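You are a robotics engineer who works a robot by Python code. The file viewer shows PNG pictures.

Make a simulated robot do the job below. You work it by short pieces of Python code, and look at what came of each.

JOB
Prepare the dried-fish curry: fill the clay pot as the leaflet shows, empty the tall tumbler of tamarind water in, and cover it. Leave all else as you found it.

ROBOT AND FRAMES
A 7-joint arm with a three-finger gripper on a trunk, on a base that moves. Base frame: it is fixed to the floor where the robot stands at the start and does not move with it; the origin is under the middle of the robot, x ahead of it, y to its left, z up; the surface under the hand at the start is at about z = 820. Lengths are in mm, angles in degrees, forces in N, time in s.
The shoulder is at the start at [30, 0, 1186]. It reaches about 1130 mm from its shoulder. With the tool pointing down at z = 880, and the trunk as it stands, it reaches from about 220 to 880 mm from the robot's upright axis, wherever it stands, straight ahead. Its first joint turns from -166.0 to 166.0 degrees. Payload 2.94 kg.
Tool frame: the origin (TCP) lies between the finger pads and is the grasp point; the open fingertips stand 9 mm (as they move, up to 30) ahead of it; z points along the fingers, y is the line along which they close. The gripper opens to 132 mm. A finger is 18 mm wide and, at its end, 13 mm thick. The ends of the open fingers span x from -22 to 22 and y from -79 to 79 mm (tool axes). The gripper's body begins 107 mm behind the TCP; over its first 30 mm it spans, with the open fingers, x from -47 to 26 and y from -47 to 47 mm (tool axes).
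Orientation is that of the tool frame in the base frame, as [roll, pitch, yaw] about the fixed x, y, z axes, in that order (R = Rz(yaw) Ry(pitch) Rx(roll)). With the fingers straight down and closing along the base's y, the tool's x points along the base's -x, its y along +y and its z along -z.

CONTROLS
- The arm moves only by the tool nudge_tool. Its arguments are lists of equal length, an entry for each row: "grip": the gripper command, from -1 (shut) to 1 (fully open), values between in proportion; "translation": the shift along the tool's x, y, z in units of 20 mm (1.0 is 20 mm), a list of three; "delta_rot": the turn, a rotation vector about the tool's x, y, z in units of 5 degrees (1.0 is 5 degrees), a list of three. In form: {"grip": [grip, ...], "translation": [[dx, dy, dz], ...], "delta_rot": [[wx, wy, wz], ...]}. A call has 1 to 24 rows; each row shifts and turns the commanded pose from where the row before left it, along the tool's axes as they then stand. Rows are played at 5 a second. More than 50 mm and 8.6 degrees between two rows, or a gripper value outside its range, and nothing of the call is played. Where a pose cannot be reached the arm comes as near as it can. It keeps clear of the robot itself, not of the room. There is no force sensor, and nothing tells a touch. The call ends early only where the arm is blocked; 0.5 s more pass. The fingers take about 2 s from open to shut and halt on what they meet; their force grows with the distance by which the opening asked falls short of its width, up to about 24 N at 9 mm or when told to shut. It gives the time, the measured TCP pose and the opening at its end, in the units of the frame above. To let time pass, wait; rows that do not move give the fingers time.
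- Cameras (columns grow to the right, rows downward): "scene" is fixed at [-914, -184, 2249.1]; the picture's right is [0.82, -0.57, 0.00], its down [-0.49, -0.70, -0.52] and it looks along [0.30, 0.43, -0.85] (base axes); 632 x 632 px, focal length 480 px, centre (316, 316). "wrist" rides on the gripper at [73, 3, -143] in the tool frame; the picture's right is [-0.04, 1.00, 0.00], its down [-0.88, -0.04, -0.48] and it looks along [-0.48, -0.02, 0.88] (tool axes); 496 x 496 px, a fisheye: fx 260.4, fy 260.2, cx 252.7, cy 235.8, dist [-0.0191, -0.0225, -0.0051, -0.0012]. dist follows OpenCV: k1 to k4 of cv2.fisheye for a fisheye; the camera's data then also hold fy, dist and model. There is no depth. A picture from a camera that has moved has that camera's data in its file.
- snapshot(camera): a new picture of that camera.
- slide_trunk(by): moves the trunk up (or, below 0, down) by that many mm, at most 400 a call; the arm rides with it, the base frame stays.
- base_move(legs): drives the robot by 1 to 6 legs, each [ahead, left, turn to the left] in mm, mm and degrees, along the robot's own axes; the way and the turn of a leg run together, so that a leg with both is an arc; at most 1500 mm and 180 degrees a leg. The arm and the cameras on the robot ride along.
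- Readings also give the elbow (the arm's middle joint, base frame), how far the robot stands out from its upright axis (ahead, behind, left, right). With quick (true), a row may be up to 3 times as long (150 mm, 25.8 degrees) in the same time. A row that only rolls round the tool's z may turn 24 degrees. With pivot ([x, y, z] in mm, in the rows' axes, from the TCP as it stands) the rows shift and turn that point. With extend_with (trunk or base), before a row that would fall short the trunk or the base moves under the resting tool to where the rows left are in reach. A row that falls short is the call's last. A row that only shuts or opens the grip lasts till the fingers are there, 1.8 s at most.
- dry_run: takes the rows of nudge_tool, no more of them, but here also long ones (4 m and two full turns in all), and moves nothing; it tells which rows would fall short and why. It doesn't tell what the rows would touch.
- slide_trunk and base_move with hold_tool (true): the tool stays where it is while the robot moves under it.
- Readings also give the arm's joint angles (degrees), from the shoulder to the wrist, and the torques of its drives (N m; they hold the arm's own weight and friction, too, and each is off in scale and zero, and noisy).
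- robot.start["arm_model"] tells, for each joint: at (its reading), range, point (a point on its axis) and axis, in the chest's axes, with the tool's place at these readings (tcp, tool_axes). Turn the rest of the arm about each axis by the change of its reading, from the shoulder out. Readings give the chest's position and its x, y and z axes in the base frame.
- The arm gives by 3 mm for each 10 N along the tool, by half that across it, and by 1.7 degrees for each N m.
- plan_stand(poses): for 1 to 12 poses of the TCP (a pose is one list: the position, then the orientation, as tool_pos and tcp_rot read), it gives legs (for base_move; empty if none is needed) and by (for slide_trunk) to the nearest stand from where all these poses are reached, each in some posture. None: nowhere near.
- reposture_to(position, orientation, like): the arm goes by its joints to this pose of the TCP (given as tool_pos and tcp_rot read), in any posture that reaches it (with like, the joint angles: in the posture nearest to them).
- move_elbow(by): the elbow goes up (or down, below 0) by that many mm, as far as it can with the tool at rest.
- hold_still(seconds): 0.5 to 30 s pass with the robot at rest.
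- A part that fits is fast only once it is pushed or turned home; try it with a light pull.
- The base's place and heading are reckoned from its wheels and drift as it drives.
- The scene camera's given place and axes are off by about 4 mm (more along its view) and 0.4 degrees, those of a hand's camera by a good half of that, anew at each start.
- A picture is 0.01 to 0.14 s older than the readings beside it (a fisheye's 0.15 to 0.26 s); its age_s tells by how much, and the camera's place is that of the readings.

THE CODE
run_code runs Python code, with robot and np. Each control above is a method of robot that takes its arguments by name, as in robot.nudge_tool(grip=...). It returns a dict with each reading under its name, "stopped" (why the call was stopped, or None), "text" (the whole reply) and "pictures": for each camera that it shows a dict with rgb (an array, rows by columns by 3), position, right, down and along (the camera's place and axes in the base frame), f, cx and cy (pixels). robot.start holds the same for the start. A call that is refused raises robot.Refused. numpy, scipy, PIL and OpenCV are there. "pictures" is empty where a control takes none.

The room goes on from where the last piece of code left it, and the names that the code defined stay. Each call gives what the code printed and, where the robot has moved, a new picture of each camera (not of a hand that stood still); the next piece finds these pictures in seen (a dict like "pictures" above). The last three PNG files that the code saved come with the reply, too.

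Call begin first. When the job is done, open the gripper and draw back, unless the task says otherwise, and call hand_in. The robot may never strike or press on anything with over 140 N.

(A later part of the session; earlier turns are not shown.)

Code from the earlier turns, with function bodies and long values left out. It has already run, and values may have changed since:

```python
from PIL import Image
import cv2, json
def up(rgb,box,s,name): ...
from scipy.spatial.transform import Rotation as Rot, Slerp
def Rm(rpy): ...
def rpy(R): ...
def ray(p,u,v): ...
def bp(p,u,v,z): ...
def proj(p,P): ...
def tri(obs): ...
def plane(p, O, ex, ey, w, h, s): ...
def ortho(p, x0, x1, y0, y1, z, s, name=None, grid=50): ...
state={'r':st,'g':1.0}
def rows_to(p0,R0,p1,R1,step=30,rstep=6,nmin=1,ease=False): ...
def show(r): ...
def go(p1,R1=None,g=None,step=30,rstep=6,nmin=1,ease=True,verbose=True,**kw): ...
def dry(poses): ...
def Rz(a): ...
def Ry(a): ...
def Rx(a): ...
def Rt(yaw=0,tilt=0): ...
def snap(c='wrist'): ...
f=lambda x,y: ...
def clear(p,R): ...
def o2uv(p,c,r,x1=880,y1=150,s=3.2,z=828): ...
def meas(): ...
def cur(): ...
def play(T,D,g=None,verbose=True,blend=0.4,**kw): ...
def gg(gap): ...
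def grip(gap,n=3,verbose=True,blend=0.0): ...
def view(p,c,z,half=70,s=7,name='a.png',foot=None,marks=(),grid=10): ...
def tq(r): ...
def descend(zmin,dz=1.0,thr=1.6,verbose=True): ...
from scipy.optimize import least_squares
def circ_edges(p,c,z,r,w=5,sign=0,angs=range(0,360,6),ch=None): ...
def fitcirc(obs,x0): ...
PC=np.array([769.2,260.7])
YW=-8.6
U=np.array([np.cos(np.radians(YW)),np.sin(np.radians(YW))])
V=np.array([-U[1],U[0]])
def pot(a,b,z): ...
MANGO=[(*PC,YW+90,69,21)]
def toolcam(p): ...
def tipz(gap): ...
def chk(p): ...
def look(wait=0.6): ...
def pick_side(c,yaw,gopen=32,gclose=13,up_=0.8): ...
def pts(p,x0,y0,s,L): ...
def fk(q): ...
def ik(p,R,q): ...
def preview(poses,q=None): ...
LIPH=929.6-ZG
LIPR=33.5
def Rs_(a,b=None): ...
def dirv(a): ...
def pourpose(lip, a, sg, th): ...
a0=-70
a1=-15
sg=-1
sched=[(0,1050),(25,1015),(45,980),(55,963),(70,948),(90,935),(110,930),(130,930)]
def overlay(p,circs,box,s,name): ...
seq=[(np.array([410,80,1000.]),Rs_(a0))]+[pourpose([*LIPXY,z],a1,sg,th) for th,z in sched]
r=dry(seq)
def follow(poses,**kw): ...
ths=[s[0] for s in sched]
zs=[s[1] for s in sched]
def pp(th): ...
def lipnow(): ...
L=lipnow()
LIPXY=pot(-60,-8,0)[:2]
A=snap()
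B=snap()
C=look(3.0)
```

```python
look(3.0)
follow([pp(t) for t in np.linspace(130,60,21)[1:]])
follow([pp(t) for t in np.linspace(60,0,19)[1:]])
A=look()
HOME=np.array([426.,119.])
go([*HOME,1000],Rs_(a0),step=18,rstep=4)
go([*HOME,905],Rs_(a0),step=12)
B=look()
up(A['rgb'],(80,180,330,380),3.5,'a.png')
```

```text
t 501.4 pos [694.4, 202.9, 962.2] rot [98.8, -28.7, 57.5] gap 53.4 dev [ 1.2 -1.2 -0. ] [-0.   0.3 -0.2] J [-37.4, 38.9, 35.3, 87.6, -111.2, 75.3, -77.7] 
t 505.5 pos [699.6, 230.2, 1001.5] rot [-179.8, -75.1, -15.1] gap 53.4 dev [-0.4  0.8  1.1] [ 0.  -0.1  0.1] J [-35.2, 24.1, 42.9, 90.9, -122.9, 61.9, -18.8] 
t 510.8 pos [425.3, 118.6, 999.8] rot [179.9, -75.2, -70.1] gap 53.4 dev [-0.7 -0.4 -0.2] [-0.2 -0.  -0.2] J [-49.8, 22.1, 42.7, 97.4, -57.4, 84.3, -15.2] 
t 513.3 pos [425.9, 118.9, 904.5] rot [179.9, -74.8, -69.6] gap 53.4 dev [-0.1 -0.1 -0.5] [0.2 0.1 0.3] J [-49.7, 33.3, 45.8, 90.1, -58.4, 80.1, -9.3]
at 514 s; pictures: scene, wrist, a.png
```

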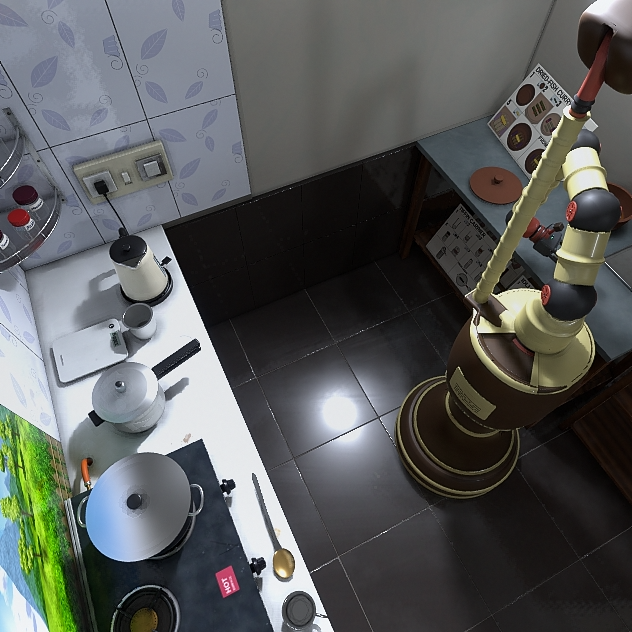

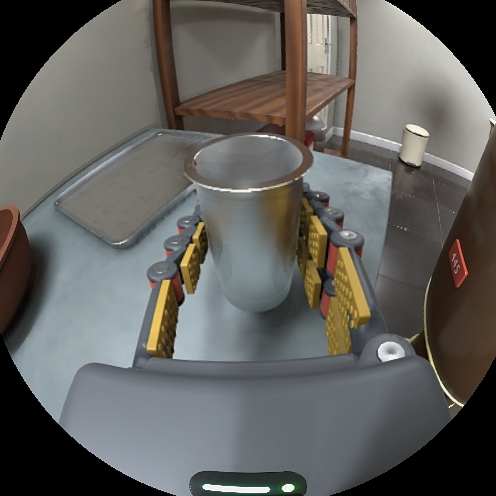

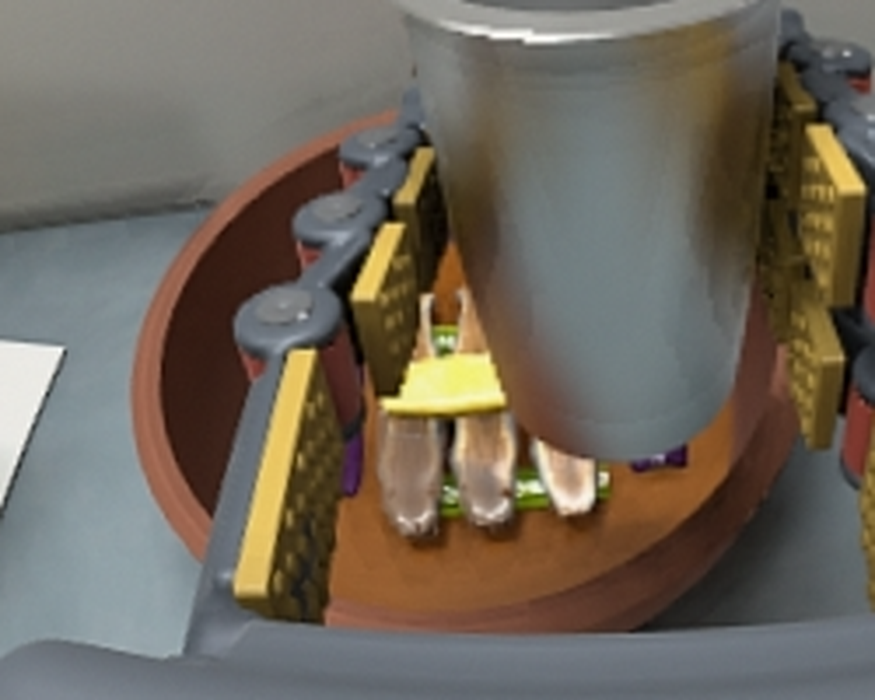

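```python
go([*HOME,885],Rs_(a0),step=5)
zc=descend(877,thr=1.3)
go([*HOME,(zc or 879.5)+0.2],Rs_(a0),blend=0)
grip(58,3); grip(100,5)
A=look()
p,R=cur()
go(p-dirv(a0)*100,R,step=10)
B=look()
```

```text
t 515.2 pos [424.3, 118.5, 884.8] rot [179.7, -74.8, -69.6] gap 53.4 dev [-1.7 -0.5 -0.2] [0.2 0.1 0.1] J [-49.7, 35.9, 46.2, 88.3, -58.6, 79.6, -8.3] 
883.9 [426.1, 118.7, 882.2] [179.8, -74.8, -69.6] [-33.   -14.29  -1.09  -0.52   3.64] 0
882.9 [426.1, 117.9, 883.6] [179.7, -74.8, -69.6] [-33.05 -14.16  -1.51  -0.37   3.68] 0.1
881.9 [425.7, 118.2, 880.8] [179.7, -74.7, -69.5] [-32.58 -14.03  -1.43  -0.51   3.72] 0.6
880.9 [425.5, 118.7, 879.4] [179.8, -74.8, -69.7] [-32.81 -14.16  -1.66  -0.55   3.64] 0.2
879.9 [425.5, 119.0, 880.2] [-179.9, -74.8, -69.9] [-33.07 -13.41  -1.05  -0.37   3.23] 0.6
878.9 [425.5, 119.0, 880.2] [-179.9, -74.8, -70.0] [-30.76 -13.68  -1.89  -0.69   1.45] 2.5
contact at 880.2
t 518.8 pos [427.3, 119.4, 879.8] rot [180.0, -74.8, -69.9] gap 53.6 dev [ 1.3  0.4 -0.6] [0.2 0.1 0.1] J [-49.6, 36.6, 46.2, 87.6, -58.7, 79.6, -8.1] 
t 519.9 pos [425.6, 118.8, 879.9] rot [179.8, -75.0, -69.7] gap 58.1 dev [-0.4 -0.2 -0.5] [-0.   0.   0.1] J [-49.7, 36.7, 46.2, 87.7, -58.7, 79.6, -8.1] 
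t 521.9 pos [425.9, 118.3, 880.0] rot [179.0, -74.9, -69.0] gap 99.8 dev [-0.1 -0.7 -0.4] [0.  0.3 0. ] J [-49.6, 36.7, 46.2, 87.7, -58.7, 79.7, -8.3] 
t 525.3 pos [392.8, 212.9, 879.1] rot [179.0, -75.0, -69.1] gap 99.8 dev [ 1.  -0.1 -1.3] [-0.1  0.2 -0.1] J [-59.1, 41.6, 41.8, 80.9, -48.9, 85.0, -12.1]
at 526 s; pictures: scene, wrist
```

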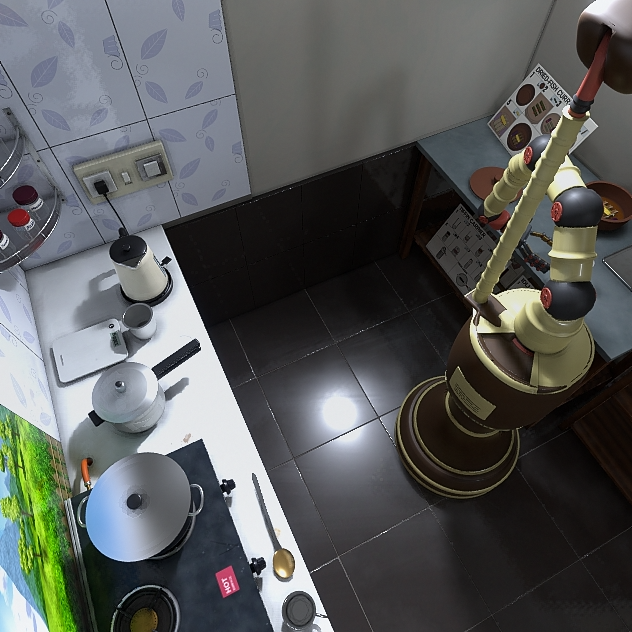

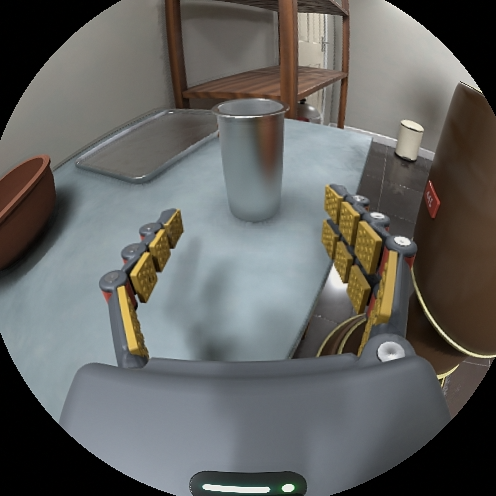

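```python
p,R=cur()
go(p+[0,0,125],R,step=20)
go([402,225,1030],Rt(110,0),rstep=5,g=gg(132))
go([500,119,1030],Rt(0,0),step=25,rstep=6)
U3=look()
up(U3['rgb'],(170,20,340,190),4,'a.png')
go(pot(30,0,1000),Rt(YW),step=25)
F2=look()
view(F2,PC,845,half=160,s=3.2,marks=MANGO,grid=0,name='b.png');
go([640,450,1010],Rt(20),step=25)
go([560,600,980],Rt(45),step=25)
D1=look()
view(D1,(541,606),830,half=140,s=3.5,grid=20,name='c.png');
```

```text
t 528.1 pos [391.5, 213.9, 1004.0] rot [-179.9, -75.0, -70.1] gap 99.8 dev [-0.7  1.  -0.9] [ 0.  -0.1  0. ] J [-59.1, 27.2, 38.8, 90.3, -48.4, 90.3, -17.9] 
t 532.0 pos [401.8, 224.3, 1030.7] rot [-179.8, 0.0, -70.0] gap 131.9 dev [-0.2 -0.7  0.7] [ 0.1 -0.2  0. ] J [-31.0, -4.2, 33.0, 110.3, 0.1, 40.5, -79.1] 
t 536.7 pos [500.2, 118.2, 1029.7] rot [-179.9, 0.0, 179.9] gap 131.9 dev [ 0.2 -0.8 -0.3] [-0.1  0.  -0.1] J [-14.1, 2.1, 31.8, 103.1, -0.1, 42.9, 14.3] 
t 540.9 pos [798.4, 256.7, 1001.7] rot [180.0, -0.1, 171.7] gap 131.9 dev [-0.5  0.5  1.7] [0.  0.1 0.3] J [-18.3, 53.1, 11.4, 45.7, 0.2, 69.3, 26.6] 
t 544.4 pos [641.1, 448.8, 1009.4] rot [-179.6, 0.2, -160.3] gap 131.9 dev [ 1.1 -1.2 -0.6] [-0.3 -0.3 -0.3] J [-36.4, 41.8, 17.2, 58.0, -0.5, 62.6, 17.0] 
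t 546.7 pos [559.3, 600.5, 979.0] rot [-180.0, 0.0, -134.9] gap 131.9 dev [-0.7  0.5 -1. ] [-0.  -0.   0.1] J [-48.6, 52.0, 13.4, 48.0, -0.1, 66.2, 3.6]
at 547 s; pictures: scene, wrist, a.png, b.png, c.png
```

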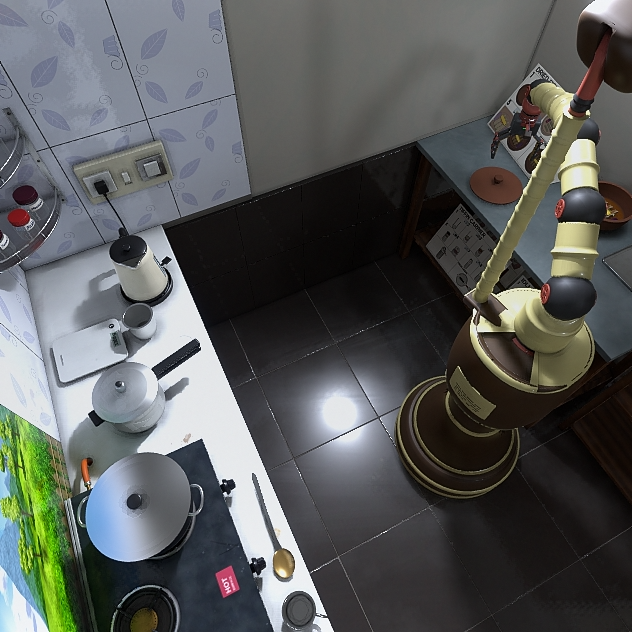

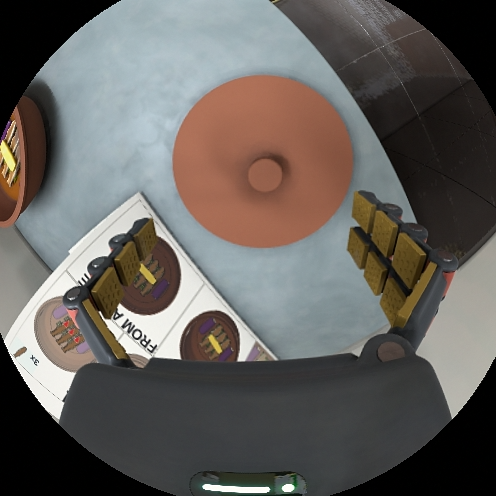

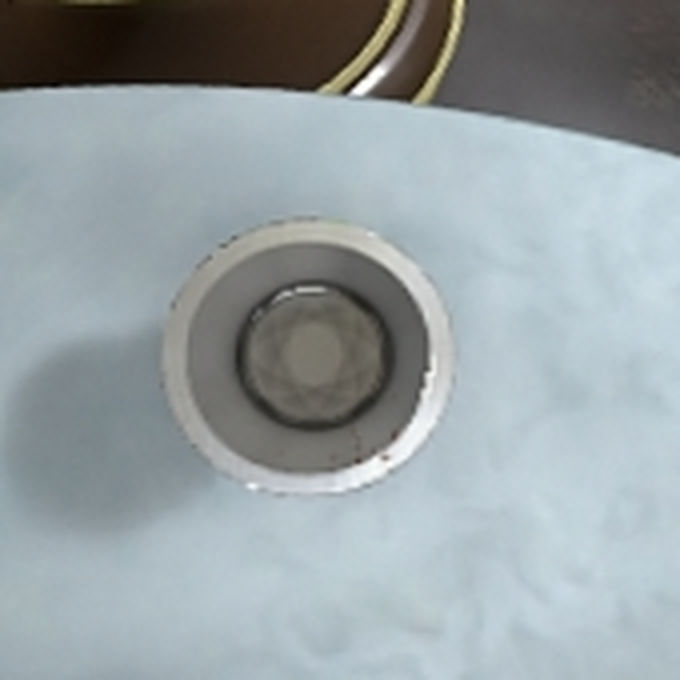

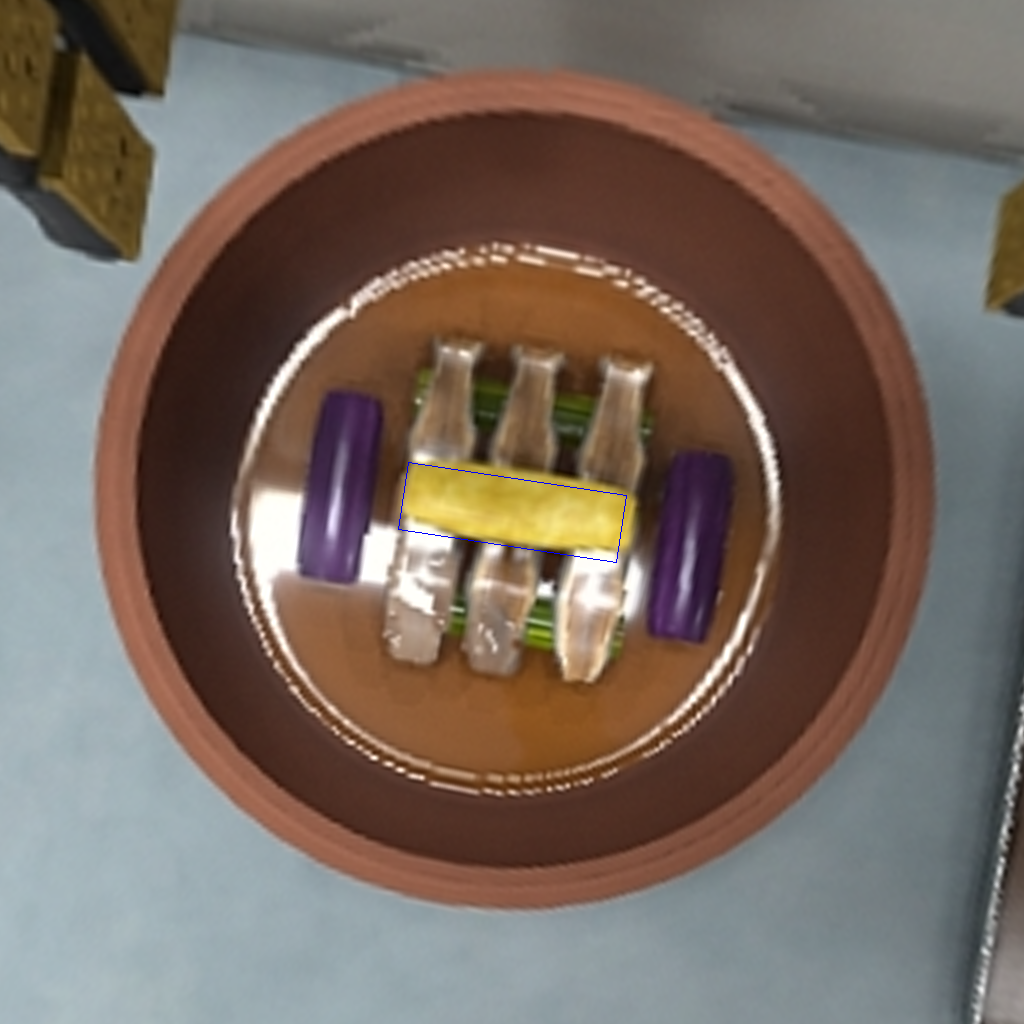

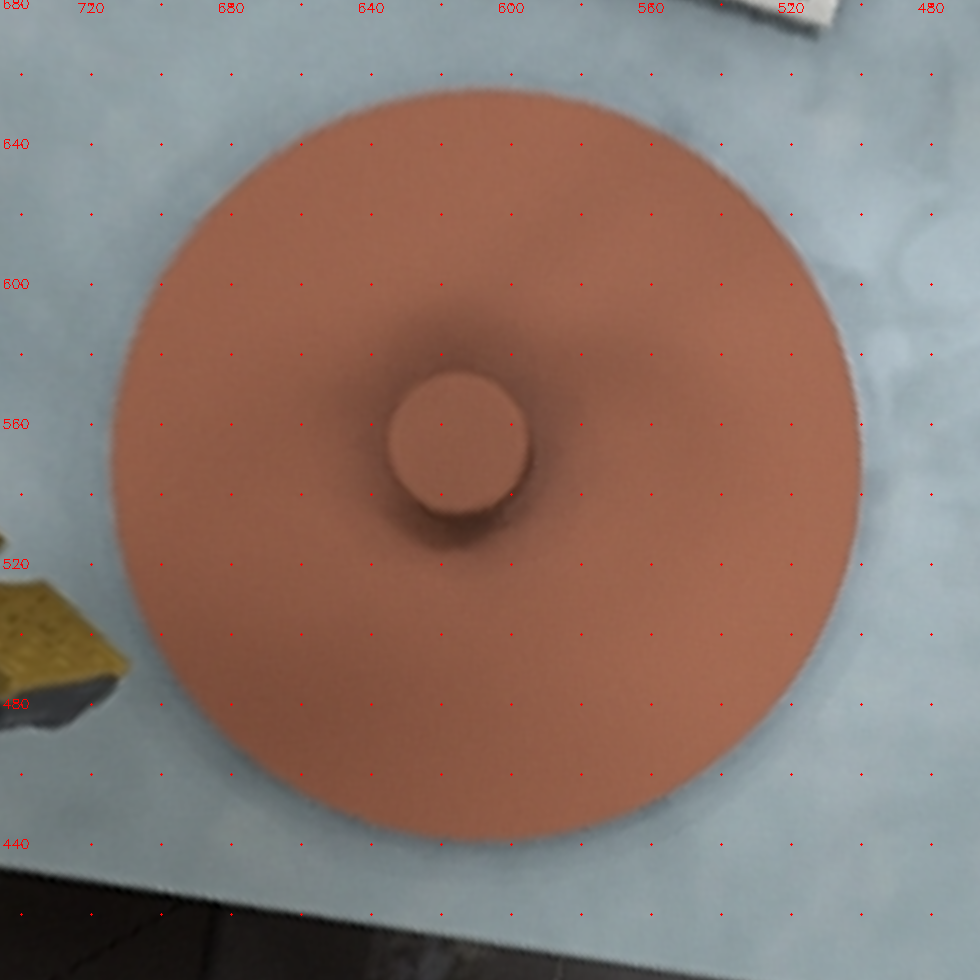

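```python
go([480,520,930],Rt(50,45),step=15,rstep=5)
D2=look()
LC=np.array([548.5,607.3])
a=np.radians(50); side=np.array([np.sin(a),-np.cos(a),0])
im=plane(D2,np.array([*LC,900])-120*side,side,[0,0,-1],240,130,5).copy()
for z in range(780,900,10):
    cv2.line(im,(0,int((900-z)*5)),(20,int((900-z)*5)),(255,0,0),1); cv2.putText(im,str(z),(22,int((900-z)*5)+4),0,0.45,(255,0,0),1)
Image.fromarray(im).save('a.png')
obs=[]
for p in (D1,D2): obs+=circ_edges(p,LC,830,107,6,-1,ch=lambda i:i[...,0]-i[...,2])
print('lid edge',fitcirc(obs,[*LC,830,107]))
```

```text
t 550.6 pos [479.0, 521.0, 931.0] rot [-180.0, 45.1, -130.2] gap 131.9 dev [-1.  1.  1.] [ 0.1 -0.1 -0.2] J [-48.8, 0.3, 64.9, 79.9, -5.0, -10.5, 4.1] 
lid edge (array([547.8, 606.6, 833.2, 106.1]), np.float64(0.12), 109)
at 551 s; pictures: scene, wrist, a.png
```

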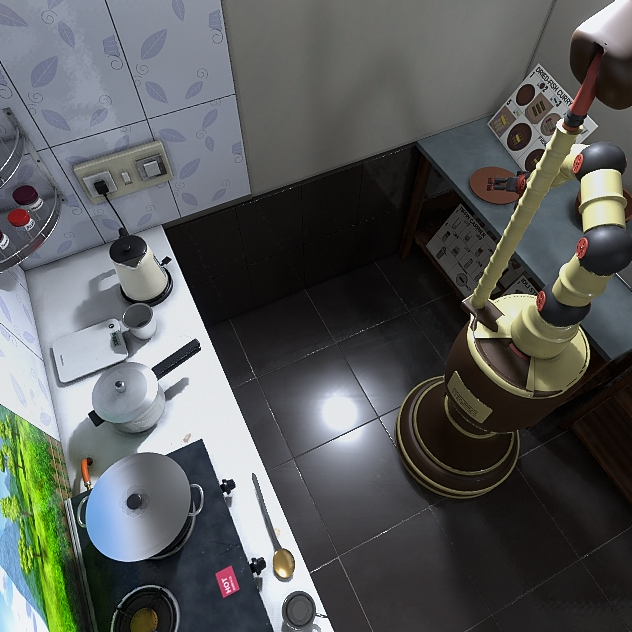

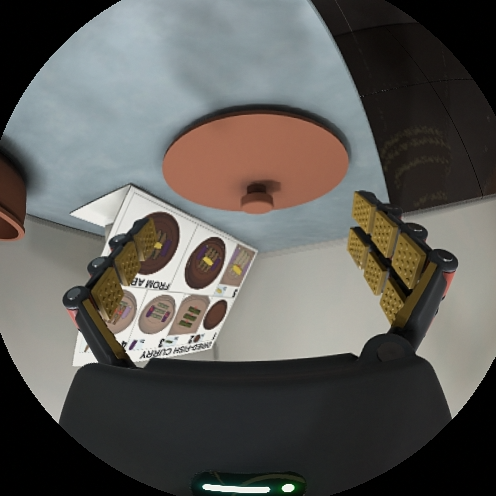

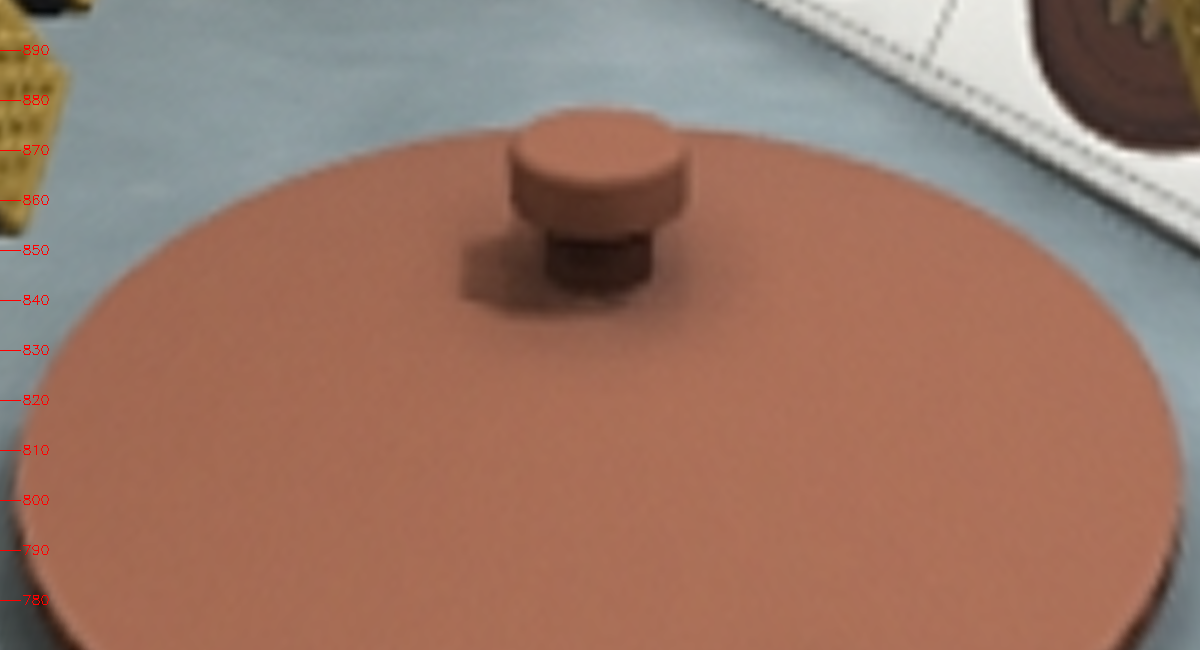

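```python
LC=np.array([547.9,606.8])
go([*LC,975],Rt(45),step=15,rstep=5,g=gg(75))
go([*LC,915],Rt(45),step=10)
A=look()
view(A,LC,871,half=70,s=6,foot=(LC,45,75),marks=[(*LC,18)]);
```

```text
t 554.5 pos [549.2, 606.7, 976.8] rot [179.7, 0.1, -134.9] gap 75.1 dev [ 1.3 -0.1  1.8] [0.3 0.1 0.1] J [-49.3, 50.6, 15.2, 48.3, 0.4, 65.4, 4.1] 
t 556.8 pos [548.4, 606.1, 914.5] rot [-179.8, 0.0, -134.9] gap 75.1 dev [ 0.5 -0.7 -0.5] [-0.1 -0.1  0.1] J [-49.5, 54.0, 16.8, 47.7, -0.2, 60.9, 4.5]
at 557 s; pictures: scene, wrist, a.png
```

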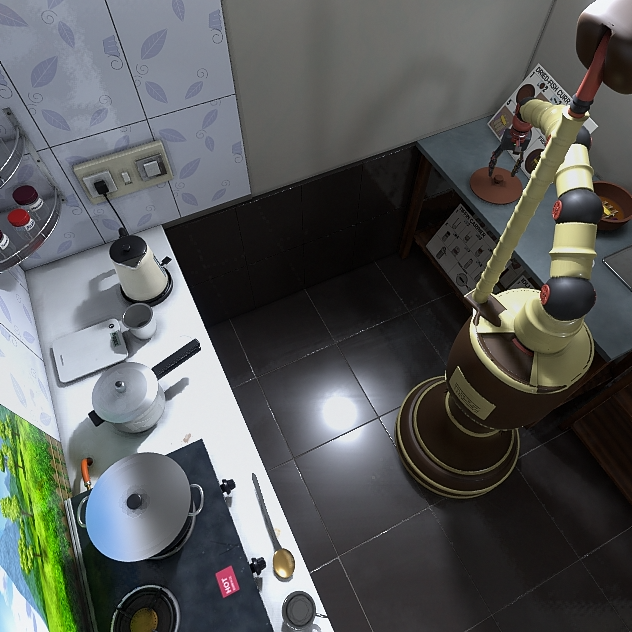

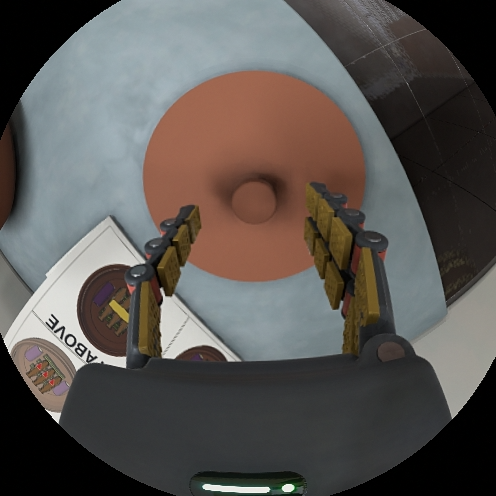

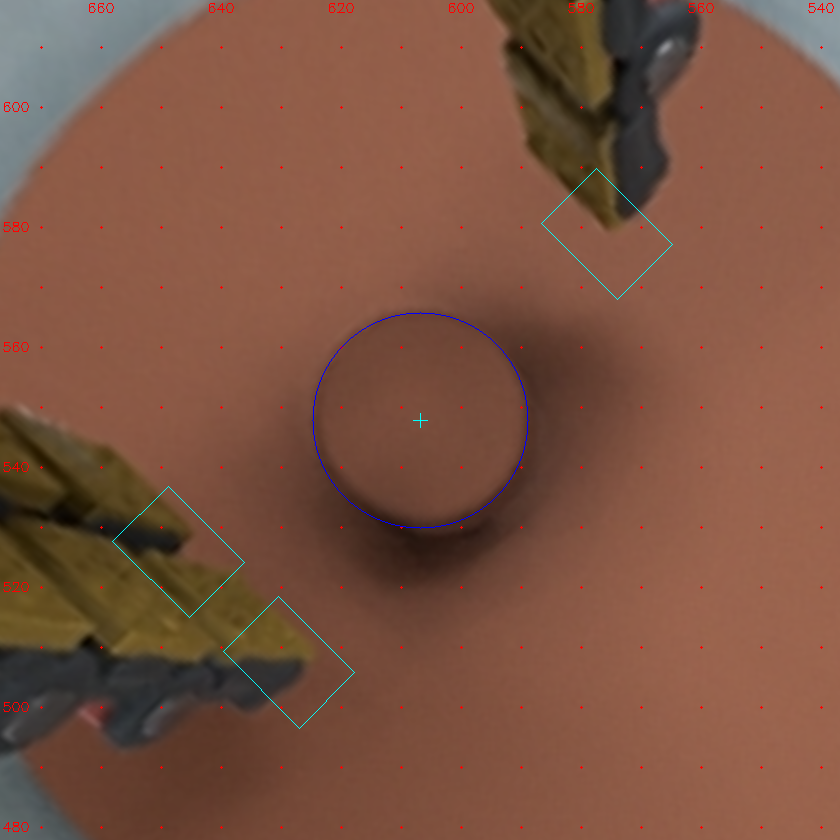

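```python
go([*LC,882],Rt(45),step=6,g=gg(56))
A=look()
view(A,LC,871,half=60,s=6,foot=(LC,45,56),marks=[(*LC,18)]);
```

```text
t 559.4 pos [548.2, 607.6, 881.8] rot [-179.8, 0.0, -134.9] gap 56.0 dev [ 0.3  0.8 -0.2] [-0.1 -0.1  0.1] J [-49.6, 56.4, 17.4, 46.9, -0.2, 58.9, 4.6]
at 560 s; pictures: scene, wrist, a.png
```

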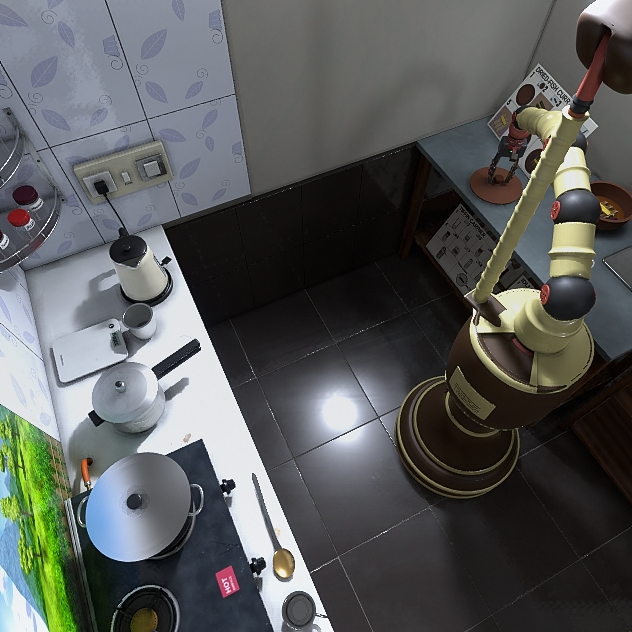

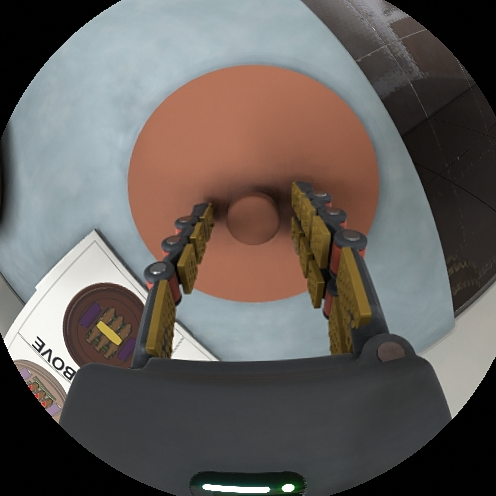

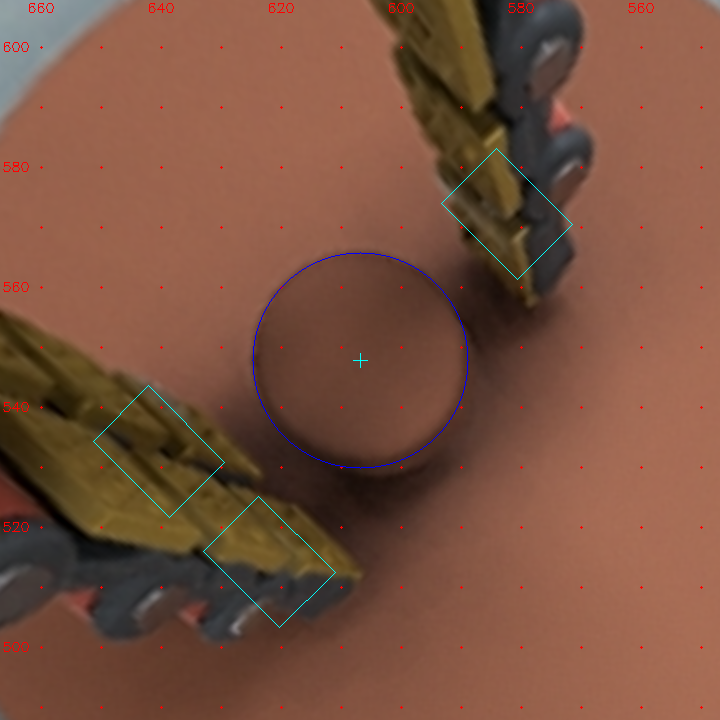

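```python
go([*LC,880],Rt(45),blend=0)
grip(40,3); grip(20,5)
A=look(); zg=state['r']['tool_pos'][2]
go([*LC,900],Rt(45),step=4)
B=look(2.0); show(state['r']); print(state['r']['joint torques'])
def lidfit(p,z):
    tp=meas()[0]
    obs=circ_edges(p,tp[:2],z,106,7,-1,ch=lambda i:i[...,0]-i[...,2],angs=range(0,360,4))
    O=np.array([o[0]['position'] for o in obs]); Dd=np.array([ray(*o) for o in obs])
    def res(x):
        n=np.array([x[3],x[4],1.]); n/=np.linalg.norm(n); c=x[:3]
        P=O+Dd*(((c-O)@n)/(Dd@n))[:,None]; return np.linalg.norm(P-c,axis=1)-106.1
    s=least_squares(res,[tp[0],tp[1],z,0,0],loss='cauchy',f_scale=0.5)
    print('lid centre',s.x[:3].round(1),'rel TCP',(s.x[:3]-tp).round(1),'tilt',np.degrees(s.x[3:]).round(1),len(obs),np.median(np.abs(s.fun)).round(2)); return s.x
lidfit(B,833+900-zg)
d=np.abs(A['rgb'].astype(int)-B['rgb'].astype(int)).clip(0,85)*3
Image.fromarray(np.hstack([A['rgb'],B['rgb'],d.astype(np.uint8)])).save('a.png')
```

```text
t 560.4 pos [549.2, 607.0, 880.9] rot [-179.8, -0.1, -134.9] gap 56.0 dev [1.3 0.2 0.9] [-0.2 -0.1  0.1] J [-49.5, 56.5, 17.4, 46.8, -0.2, 58.8, 4.6] 
t 561.6 pos [548.7, 607.2, 880.5] rot [179.7, -0.1, -135.0] gap 40.3 dev [0.8 0.4 0.5] [ 0.1  0.3 -0. ] J [-49.4, 56.6, 17.4, 46.7, 0.4, 59.0, 4.1] 
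t 563.4 pos [547.8, 605.8, 880.1] rot [179.7, -0.2, -135.0] gap 34.7 dev [-0.1 -1.   0.1] [ 0.1  0.4 -0. ] J [-49.4, 56.7, 17.3, 46.7, 0.4, 59.1, 4.1] 
t 566.0 pos [548.3, 605.7, 899.7] rot [179.6, -0.2, -134.9] gap 34.7 dev [ 0.4 -1.1 -0.3] [0.1 0.4 0.1] J [-49.3, 55.2, 16.9, 47.3, 0.4, 60.4, 4.1] 
t 568.0 pos [548.4, 605.7, 899.6] rot [179.6, -0.2, -134.9] gap 34.7 J [-49.3, 55.2, 16.9, 47.3, 0.4, 60.4, 4.1] stopped None
[0.02, -55.39, -26.0, -14.43, 0.02, 0.1, -0.13]
lid centre [549.2 607.7 852.7] rel TCP [  0.8   2.  -46.9] tilt [-0.1  0.2] 87 0.08
at 568 s; pictures: scene, wrist, a.png
```

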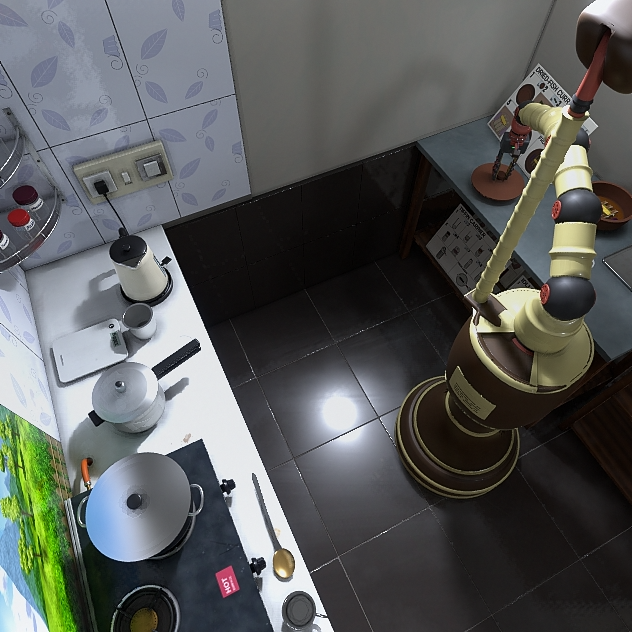

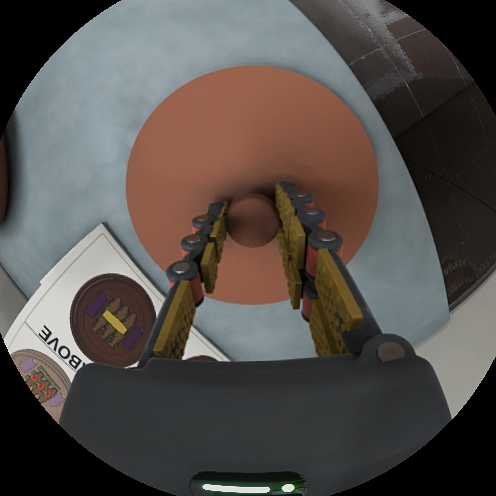

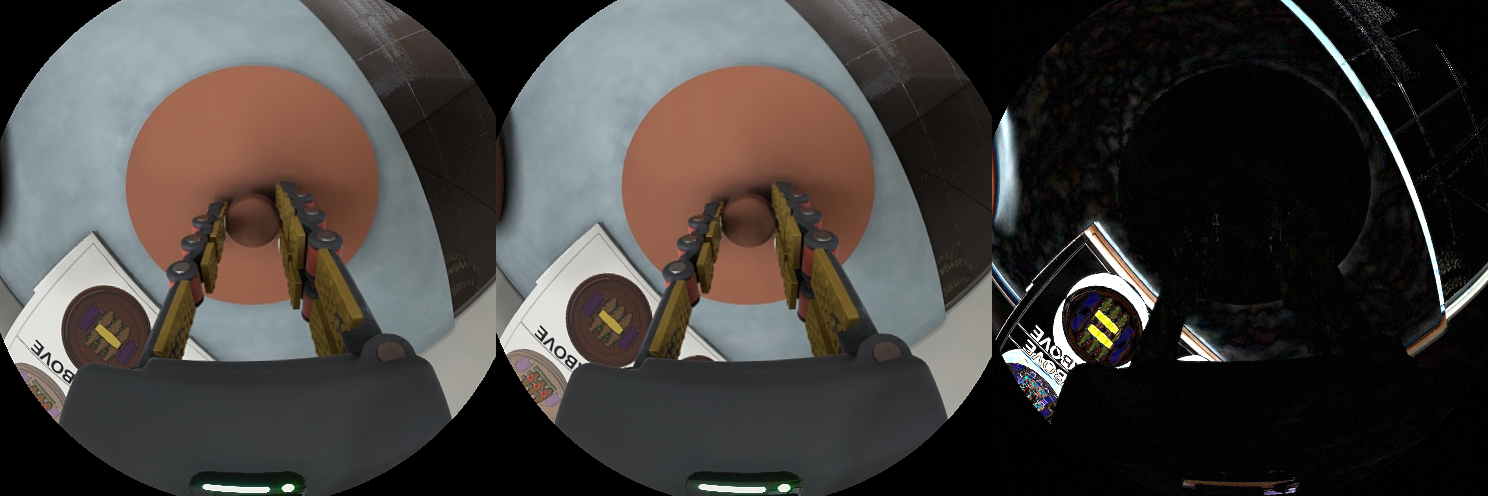

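```python
go([545,595,1000],Rt(45),step=15)
go([570,380,1000],Rt(25),step=18)
go([620,250,1000],Rt(10),step=18)
A=look()
def potfit(p):
    obs=circ_edges(p,PC,897,108.3,5,-1,ch=lambda i:i[...,0]-i[...,2],angs=range(0,360,4))
    P=np.array([bp(*o,897) for o in obs])
    s=least_squares(lambda x:np.hypot(P[:,0]-x[0],P[:,1]-x[1])-108.3,PC,loss='cauchy',f_scale=0.7); return s.x.round(1),len(obs),np.median(np.abs(s.fun)).round(2)
print('F2',potfit(F2)); print('now',potfit(A))
lidfit(A,953)
overlay(A,[(*PC,897,108.5),(*PC,897,97.8)],(100,100,400,400),3,'a.png')
```

```text
t 570.0 pos [545.3, 594.1, 999.9] rot [-179.9, 0.0, -135.4] gap 34.7 dev [ 0.3 -0.9 -0.1] [-0.1 -0.1 -0.4] J [-49.1, 47.3, 15.5, 50.8, -0.1, 66.1, 4.6] 
t 573.5 pos [569.1, 380.6, 999.0] rot [-179.7, 0.1, -155.3] gap 34.7 dev [-0.9  0.6 -1. ] [-0.2 -0.2 -0.3] J [-35.2, 25.4, 26.7, 75.4, -0.2, 52.0, 10.6] 
t 575.9 pos [620.0, 249.0, 999.6] rot [-179.7, 0.1, -169.9] gap 34.7 dev [-0.  -1.  -0.4] [-0.3 -0.2  0.1] J [-23.0, 22.8, 27.9, 78.5, -0.3, 50.5, 13.2] 
F2 (array([767.8, 261.7]), 90, np.float64(0.19))
now (array([767.8, 262.2]), 70, np.float64(0.87))
lid centre [620.1 250.1 952.7] rel TCP [  0.1   1.3 -46.9] tilt [-0.4  0.8] 76 0.07
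at 576 s; pictures: scene, wrist, a.png
```

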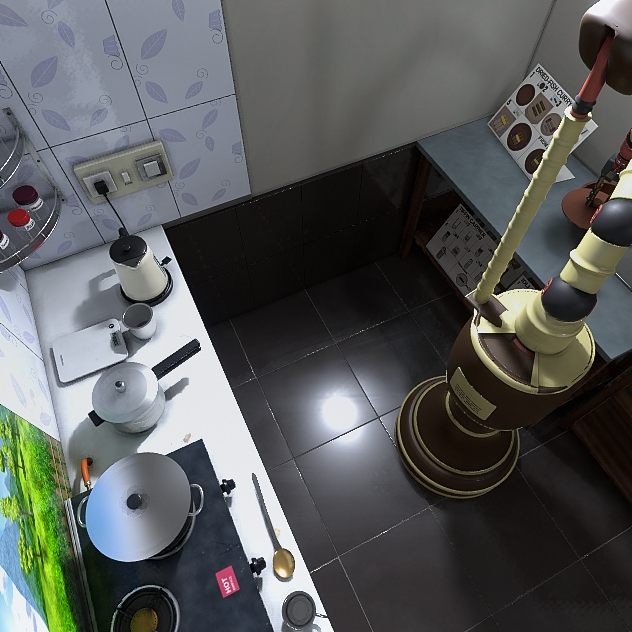

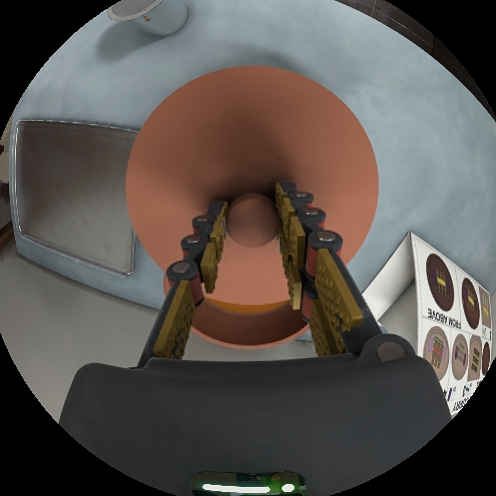

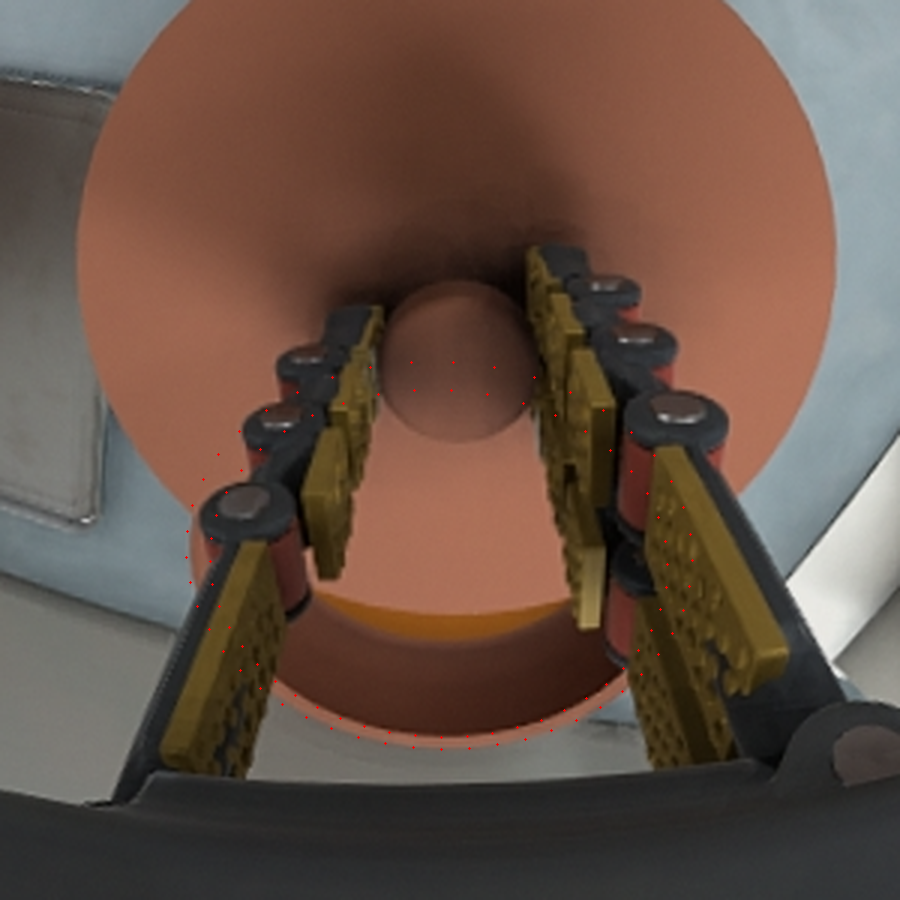

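```python
PT=np.array([768.3,260.3])
go([*PT,1000],Rt(10),step=18)
go([*PT,966],Rt(10),step=6)
A=look(); lidfit(A,919)
zc=descend(944,dz=1.2,thr=2.2)
B=look(); lidfit(B,state['r']['tool_pos'][2]-47)
```

```text
t 579.2 pos [768.6, 260.8, 999.5] rot [180.0, 0.2, -169.8] gap 34.7 dev [ 0.3  0.5 -0.5] [ 0.  -0.2  0.2] J [-19.4, 46.1, 16.2, 51.9, 0.0, 65.0, 9.3] 
t 581.4 pos [766.7, 260.7, 964.4] rot [180.0, 0.2, -169.8] gap 34.7 dev [-1.6  0.4 -1.6] [ 0.  -0.2  0.2] J [-19.4, 47.7, 17.4, 52.1, 0.0, 62.2, 9.3] 
lid centre [768.4 260.7 918.5] rel TCP [  1.8   0.1 -45.9] tilt [-0.5  0.5] 83 0.07
964.2 [767.6, 259.9, 964.4] [180.0, 0.2, -169.8] [-53.82 -26.15 -15.17   0.11   0.  ] 0
963.0 [768.0, 260.7, 962.8] [180.0, 0.2, -169.8] [-5.376e+01 -2.583e+01 -1.531e+01 -4.000e-02  9.000e-02] 0.4
961.8 [768.1, 261.3, 961.9] [180.0, 0.2, -169.8] [-5.394e+01 -2.549e+01 -1.474e+01  4.000e-02  3.000e-02] 0.4
960.6 [767.0, 260.4, 962.1] [180.0, 0.2, -169.8] [-53.85 -25.98 -14.3    0.06   0.06] -0.2
959.4 [768.4, 261.3, 960.2] [180.0, 0.2, -169.8] [-54.12 -26.05 -14.65   0.09   0.08] -0.5
958.2 [767.8, 260.4, 958.2] [180.0, 0.2, -169.8] [-53.   -25.68 -14.8    0.06   0.12] 1.1
957.0 [768.2, 260.5, 957.3] [180.0, 0.2, -169.8] [-53.42 -25.84 -14.21   0.07   0.14] 0.6
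955.8 [767.2, 260.4, 957.1] [180.0, 0.2, -169.8] [-5.447e+01 -2.626e+01 -1.495e+01  1.000e-02  3.000e-02] -1.0
954.6 [768.1, 260.9, 955.2] [180.0, 0.1, -169.8] [-5.414e+01 -2.558e+01 -1.422e+01  1.000e-02 -3.000e-02] 0.1
953.4 [768.0, 261.0, 955.6] [180.0, 0.2, -169.8] [-5.275e+01 -2.630e+01 -1.522e+01  2.000e-02  1.600e-01] 0.7
952.2 [766.8, 260.2, 952.9] [180.0, 0.2, -169.8] [-54.34 -26.02 -14.79   0.     0.1 ] -0.6
951.0 [768.1, 260.4, 951.6] [180.0, 0.2, -169.8] [-5.401e+01 -2.538e+01 -1.439e+01  1.000e-02 -3.000e-02] 0.4
949.8 [768.3, 261.4, 951.7] [179.9, 0.1, -169.8] [-5.266e+01 -2.555e+01 -1.469e+01  1.000e-02  1.800e-01] 1.5
948.6 [768.0, 261.2, 951.4] [179.7, 0.0, -169.9] [-53.05 -25.03 -14.05   0.15   0.15] 1.6
947.4 [768.4, 261.5, 951.2] [179.6, 0.0, -169.9] [-50.28 -25.16 -13.91  -0.35   0.17] 4.3
contact at 951.2
lid centre [767.3 263.  904.6] rel TCP [ -1.1   1.5 -46.6] tilt [-0.8  1.6] 86 0.13
at 591 s; pictures: scene, wrist
```

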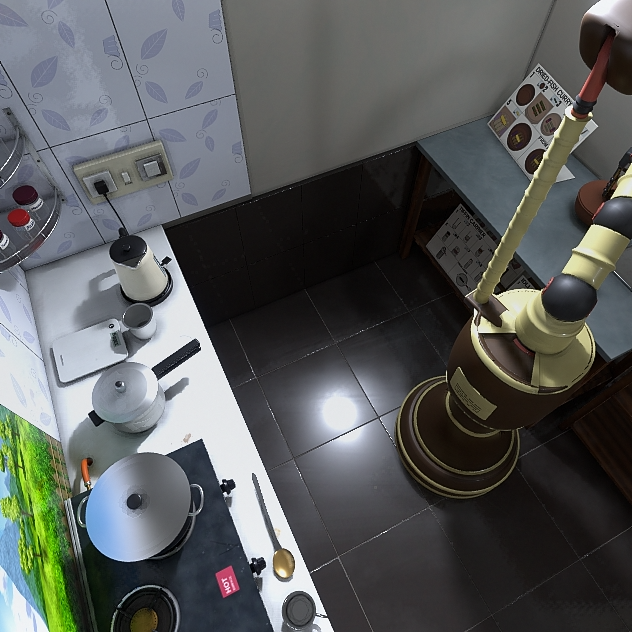

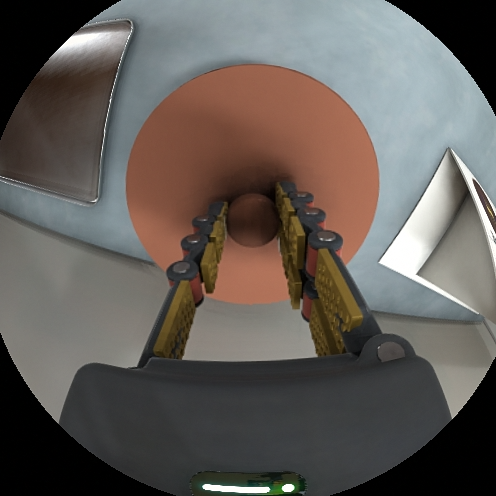

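```python
r=go([*PT,945.5],cur()[1],blend=0); print(r['joint torques'])
go([*PT,950],cur()[1],blend=0)
grip(32,3); grip(58,4)
go([*PT,990],Rt(10),step=8,blend=0)
go([790,262,1040],Rt(10),step=15,g=gg(132))
A=look()
def lidfit2(p,c,z):
    obs=circ_edges(p,c,z,106,5,-1,ch=lambda i:i[...,0]-i[...,2],angs=range(0,360,4)); return obs
view(A,PC,903,half=130,s=3.6,marks=[(768.3,261.5,106.1)],grid=0);
go([590,250,935],Rt(3,50),step=18,rstep=5)
B=look()
up(B['rgb'][::-1,::-1],(90,230,400,440),4,'b.png')
```

```text
t 591.5 pos [768.4, 261.5, 951.2] rot [179.6, 0.0, -169.9] gap 34.7 dev [0.1 1.2 5.7] [0.4 0.1 0. ] J [-19.3, 48.9, 17.6, 51.5, 0.3, 61.5, 9.0] 
[1.18, -45.71, -22.47, -12.34, -0.11, -0.34, -0.16]
t 591.9 pos [768.6, 261.3, 951.2] rot [179.7, 0.0, -169.9] gap 34.7 dev [0.3 1.  1.2] [0.3 0.1 0. ] J [-19.3, 48.9, 17.6, 51.6, 0.3, 61.5, 9.0] 
t 592.7 pos [768.2, 259.7, 951.2] rot [179.7, -0.2, -169.9] gap 34.7 dev [-0.1 -0.6  1.2] [0.2 0.3 0. ] J [-19.3, 48.8, 17.6, 51.6, 0.3, 61.7, 9.0] 
t 594.3 pos [768.1, 260.2, 951.6] rot [179.8, -0.3, -169.9] gap 57.6 dev [-0.2 -0.1  1.6] [0.1 0.4 0. ] J [-19.3, 49.1, 17.4, 51.3, 0.3, 62.0, 9.1] 
t 596.1 pos [769.3, 260.2, 991.5] rot [179.8, -0.3, -169.9] gap 57.6 dev [ 1.  -0.1  1.5] [0.1 0.3 0.1] J [-19.3, 47.2, 16.1, 51.3, 0.3, 65.2, 9.1] 
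t 597.7 pos [790.9, 261.5, 1042.5] rot [179.8, -0.4, -170.1] gap 132.0 dev [ 0.9 -0.5  2.5] [ 0.1  0.4 -0.1] J [-18.8, 50.5, 11.2, 45.1, 0.3, 73.0, 8.9] 
t 601.7 pos [589.5, 250.1, 935.2] rot [179.9, 49.8, -177.1] gap 132.0 dev [-0.5  0.1  0.2] [ 0.1  0.2 -0. ] J [-34.0, -22.2, 96.5, 68.6, -109.1, 24.6, 132.2]
at 602 s; pictures: scene, wrist, a.png, b.png
```

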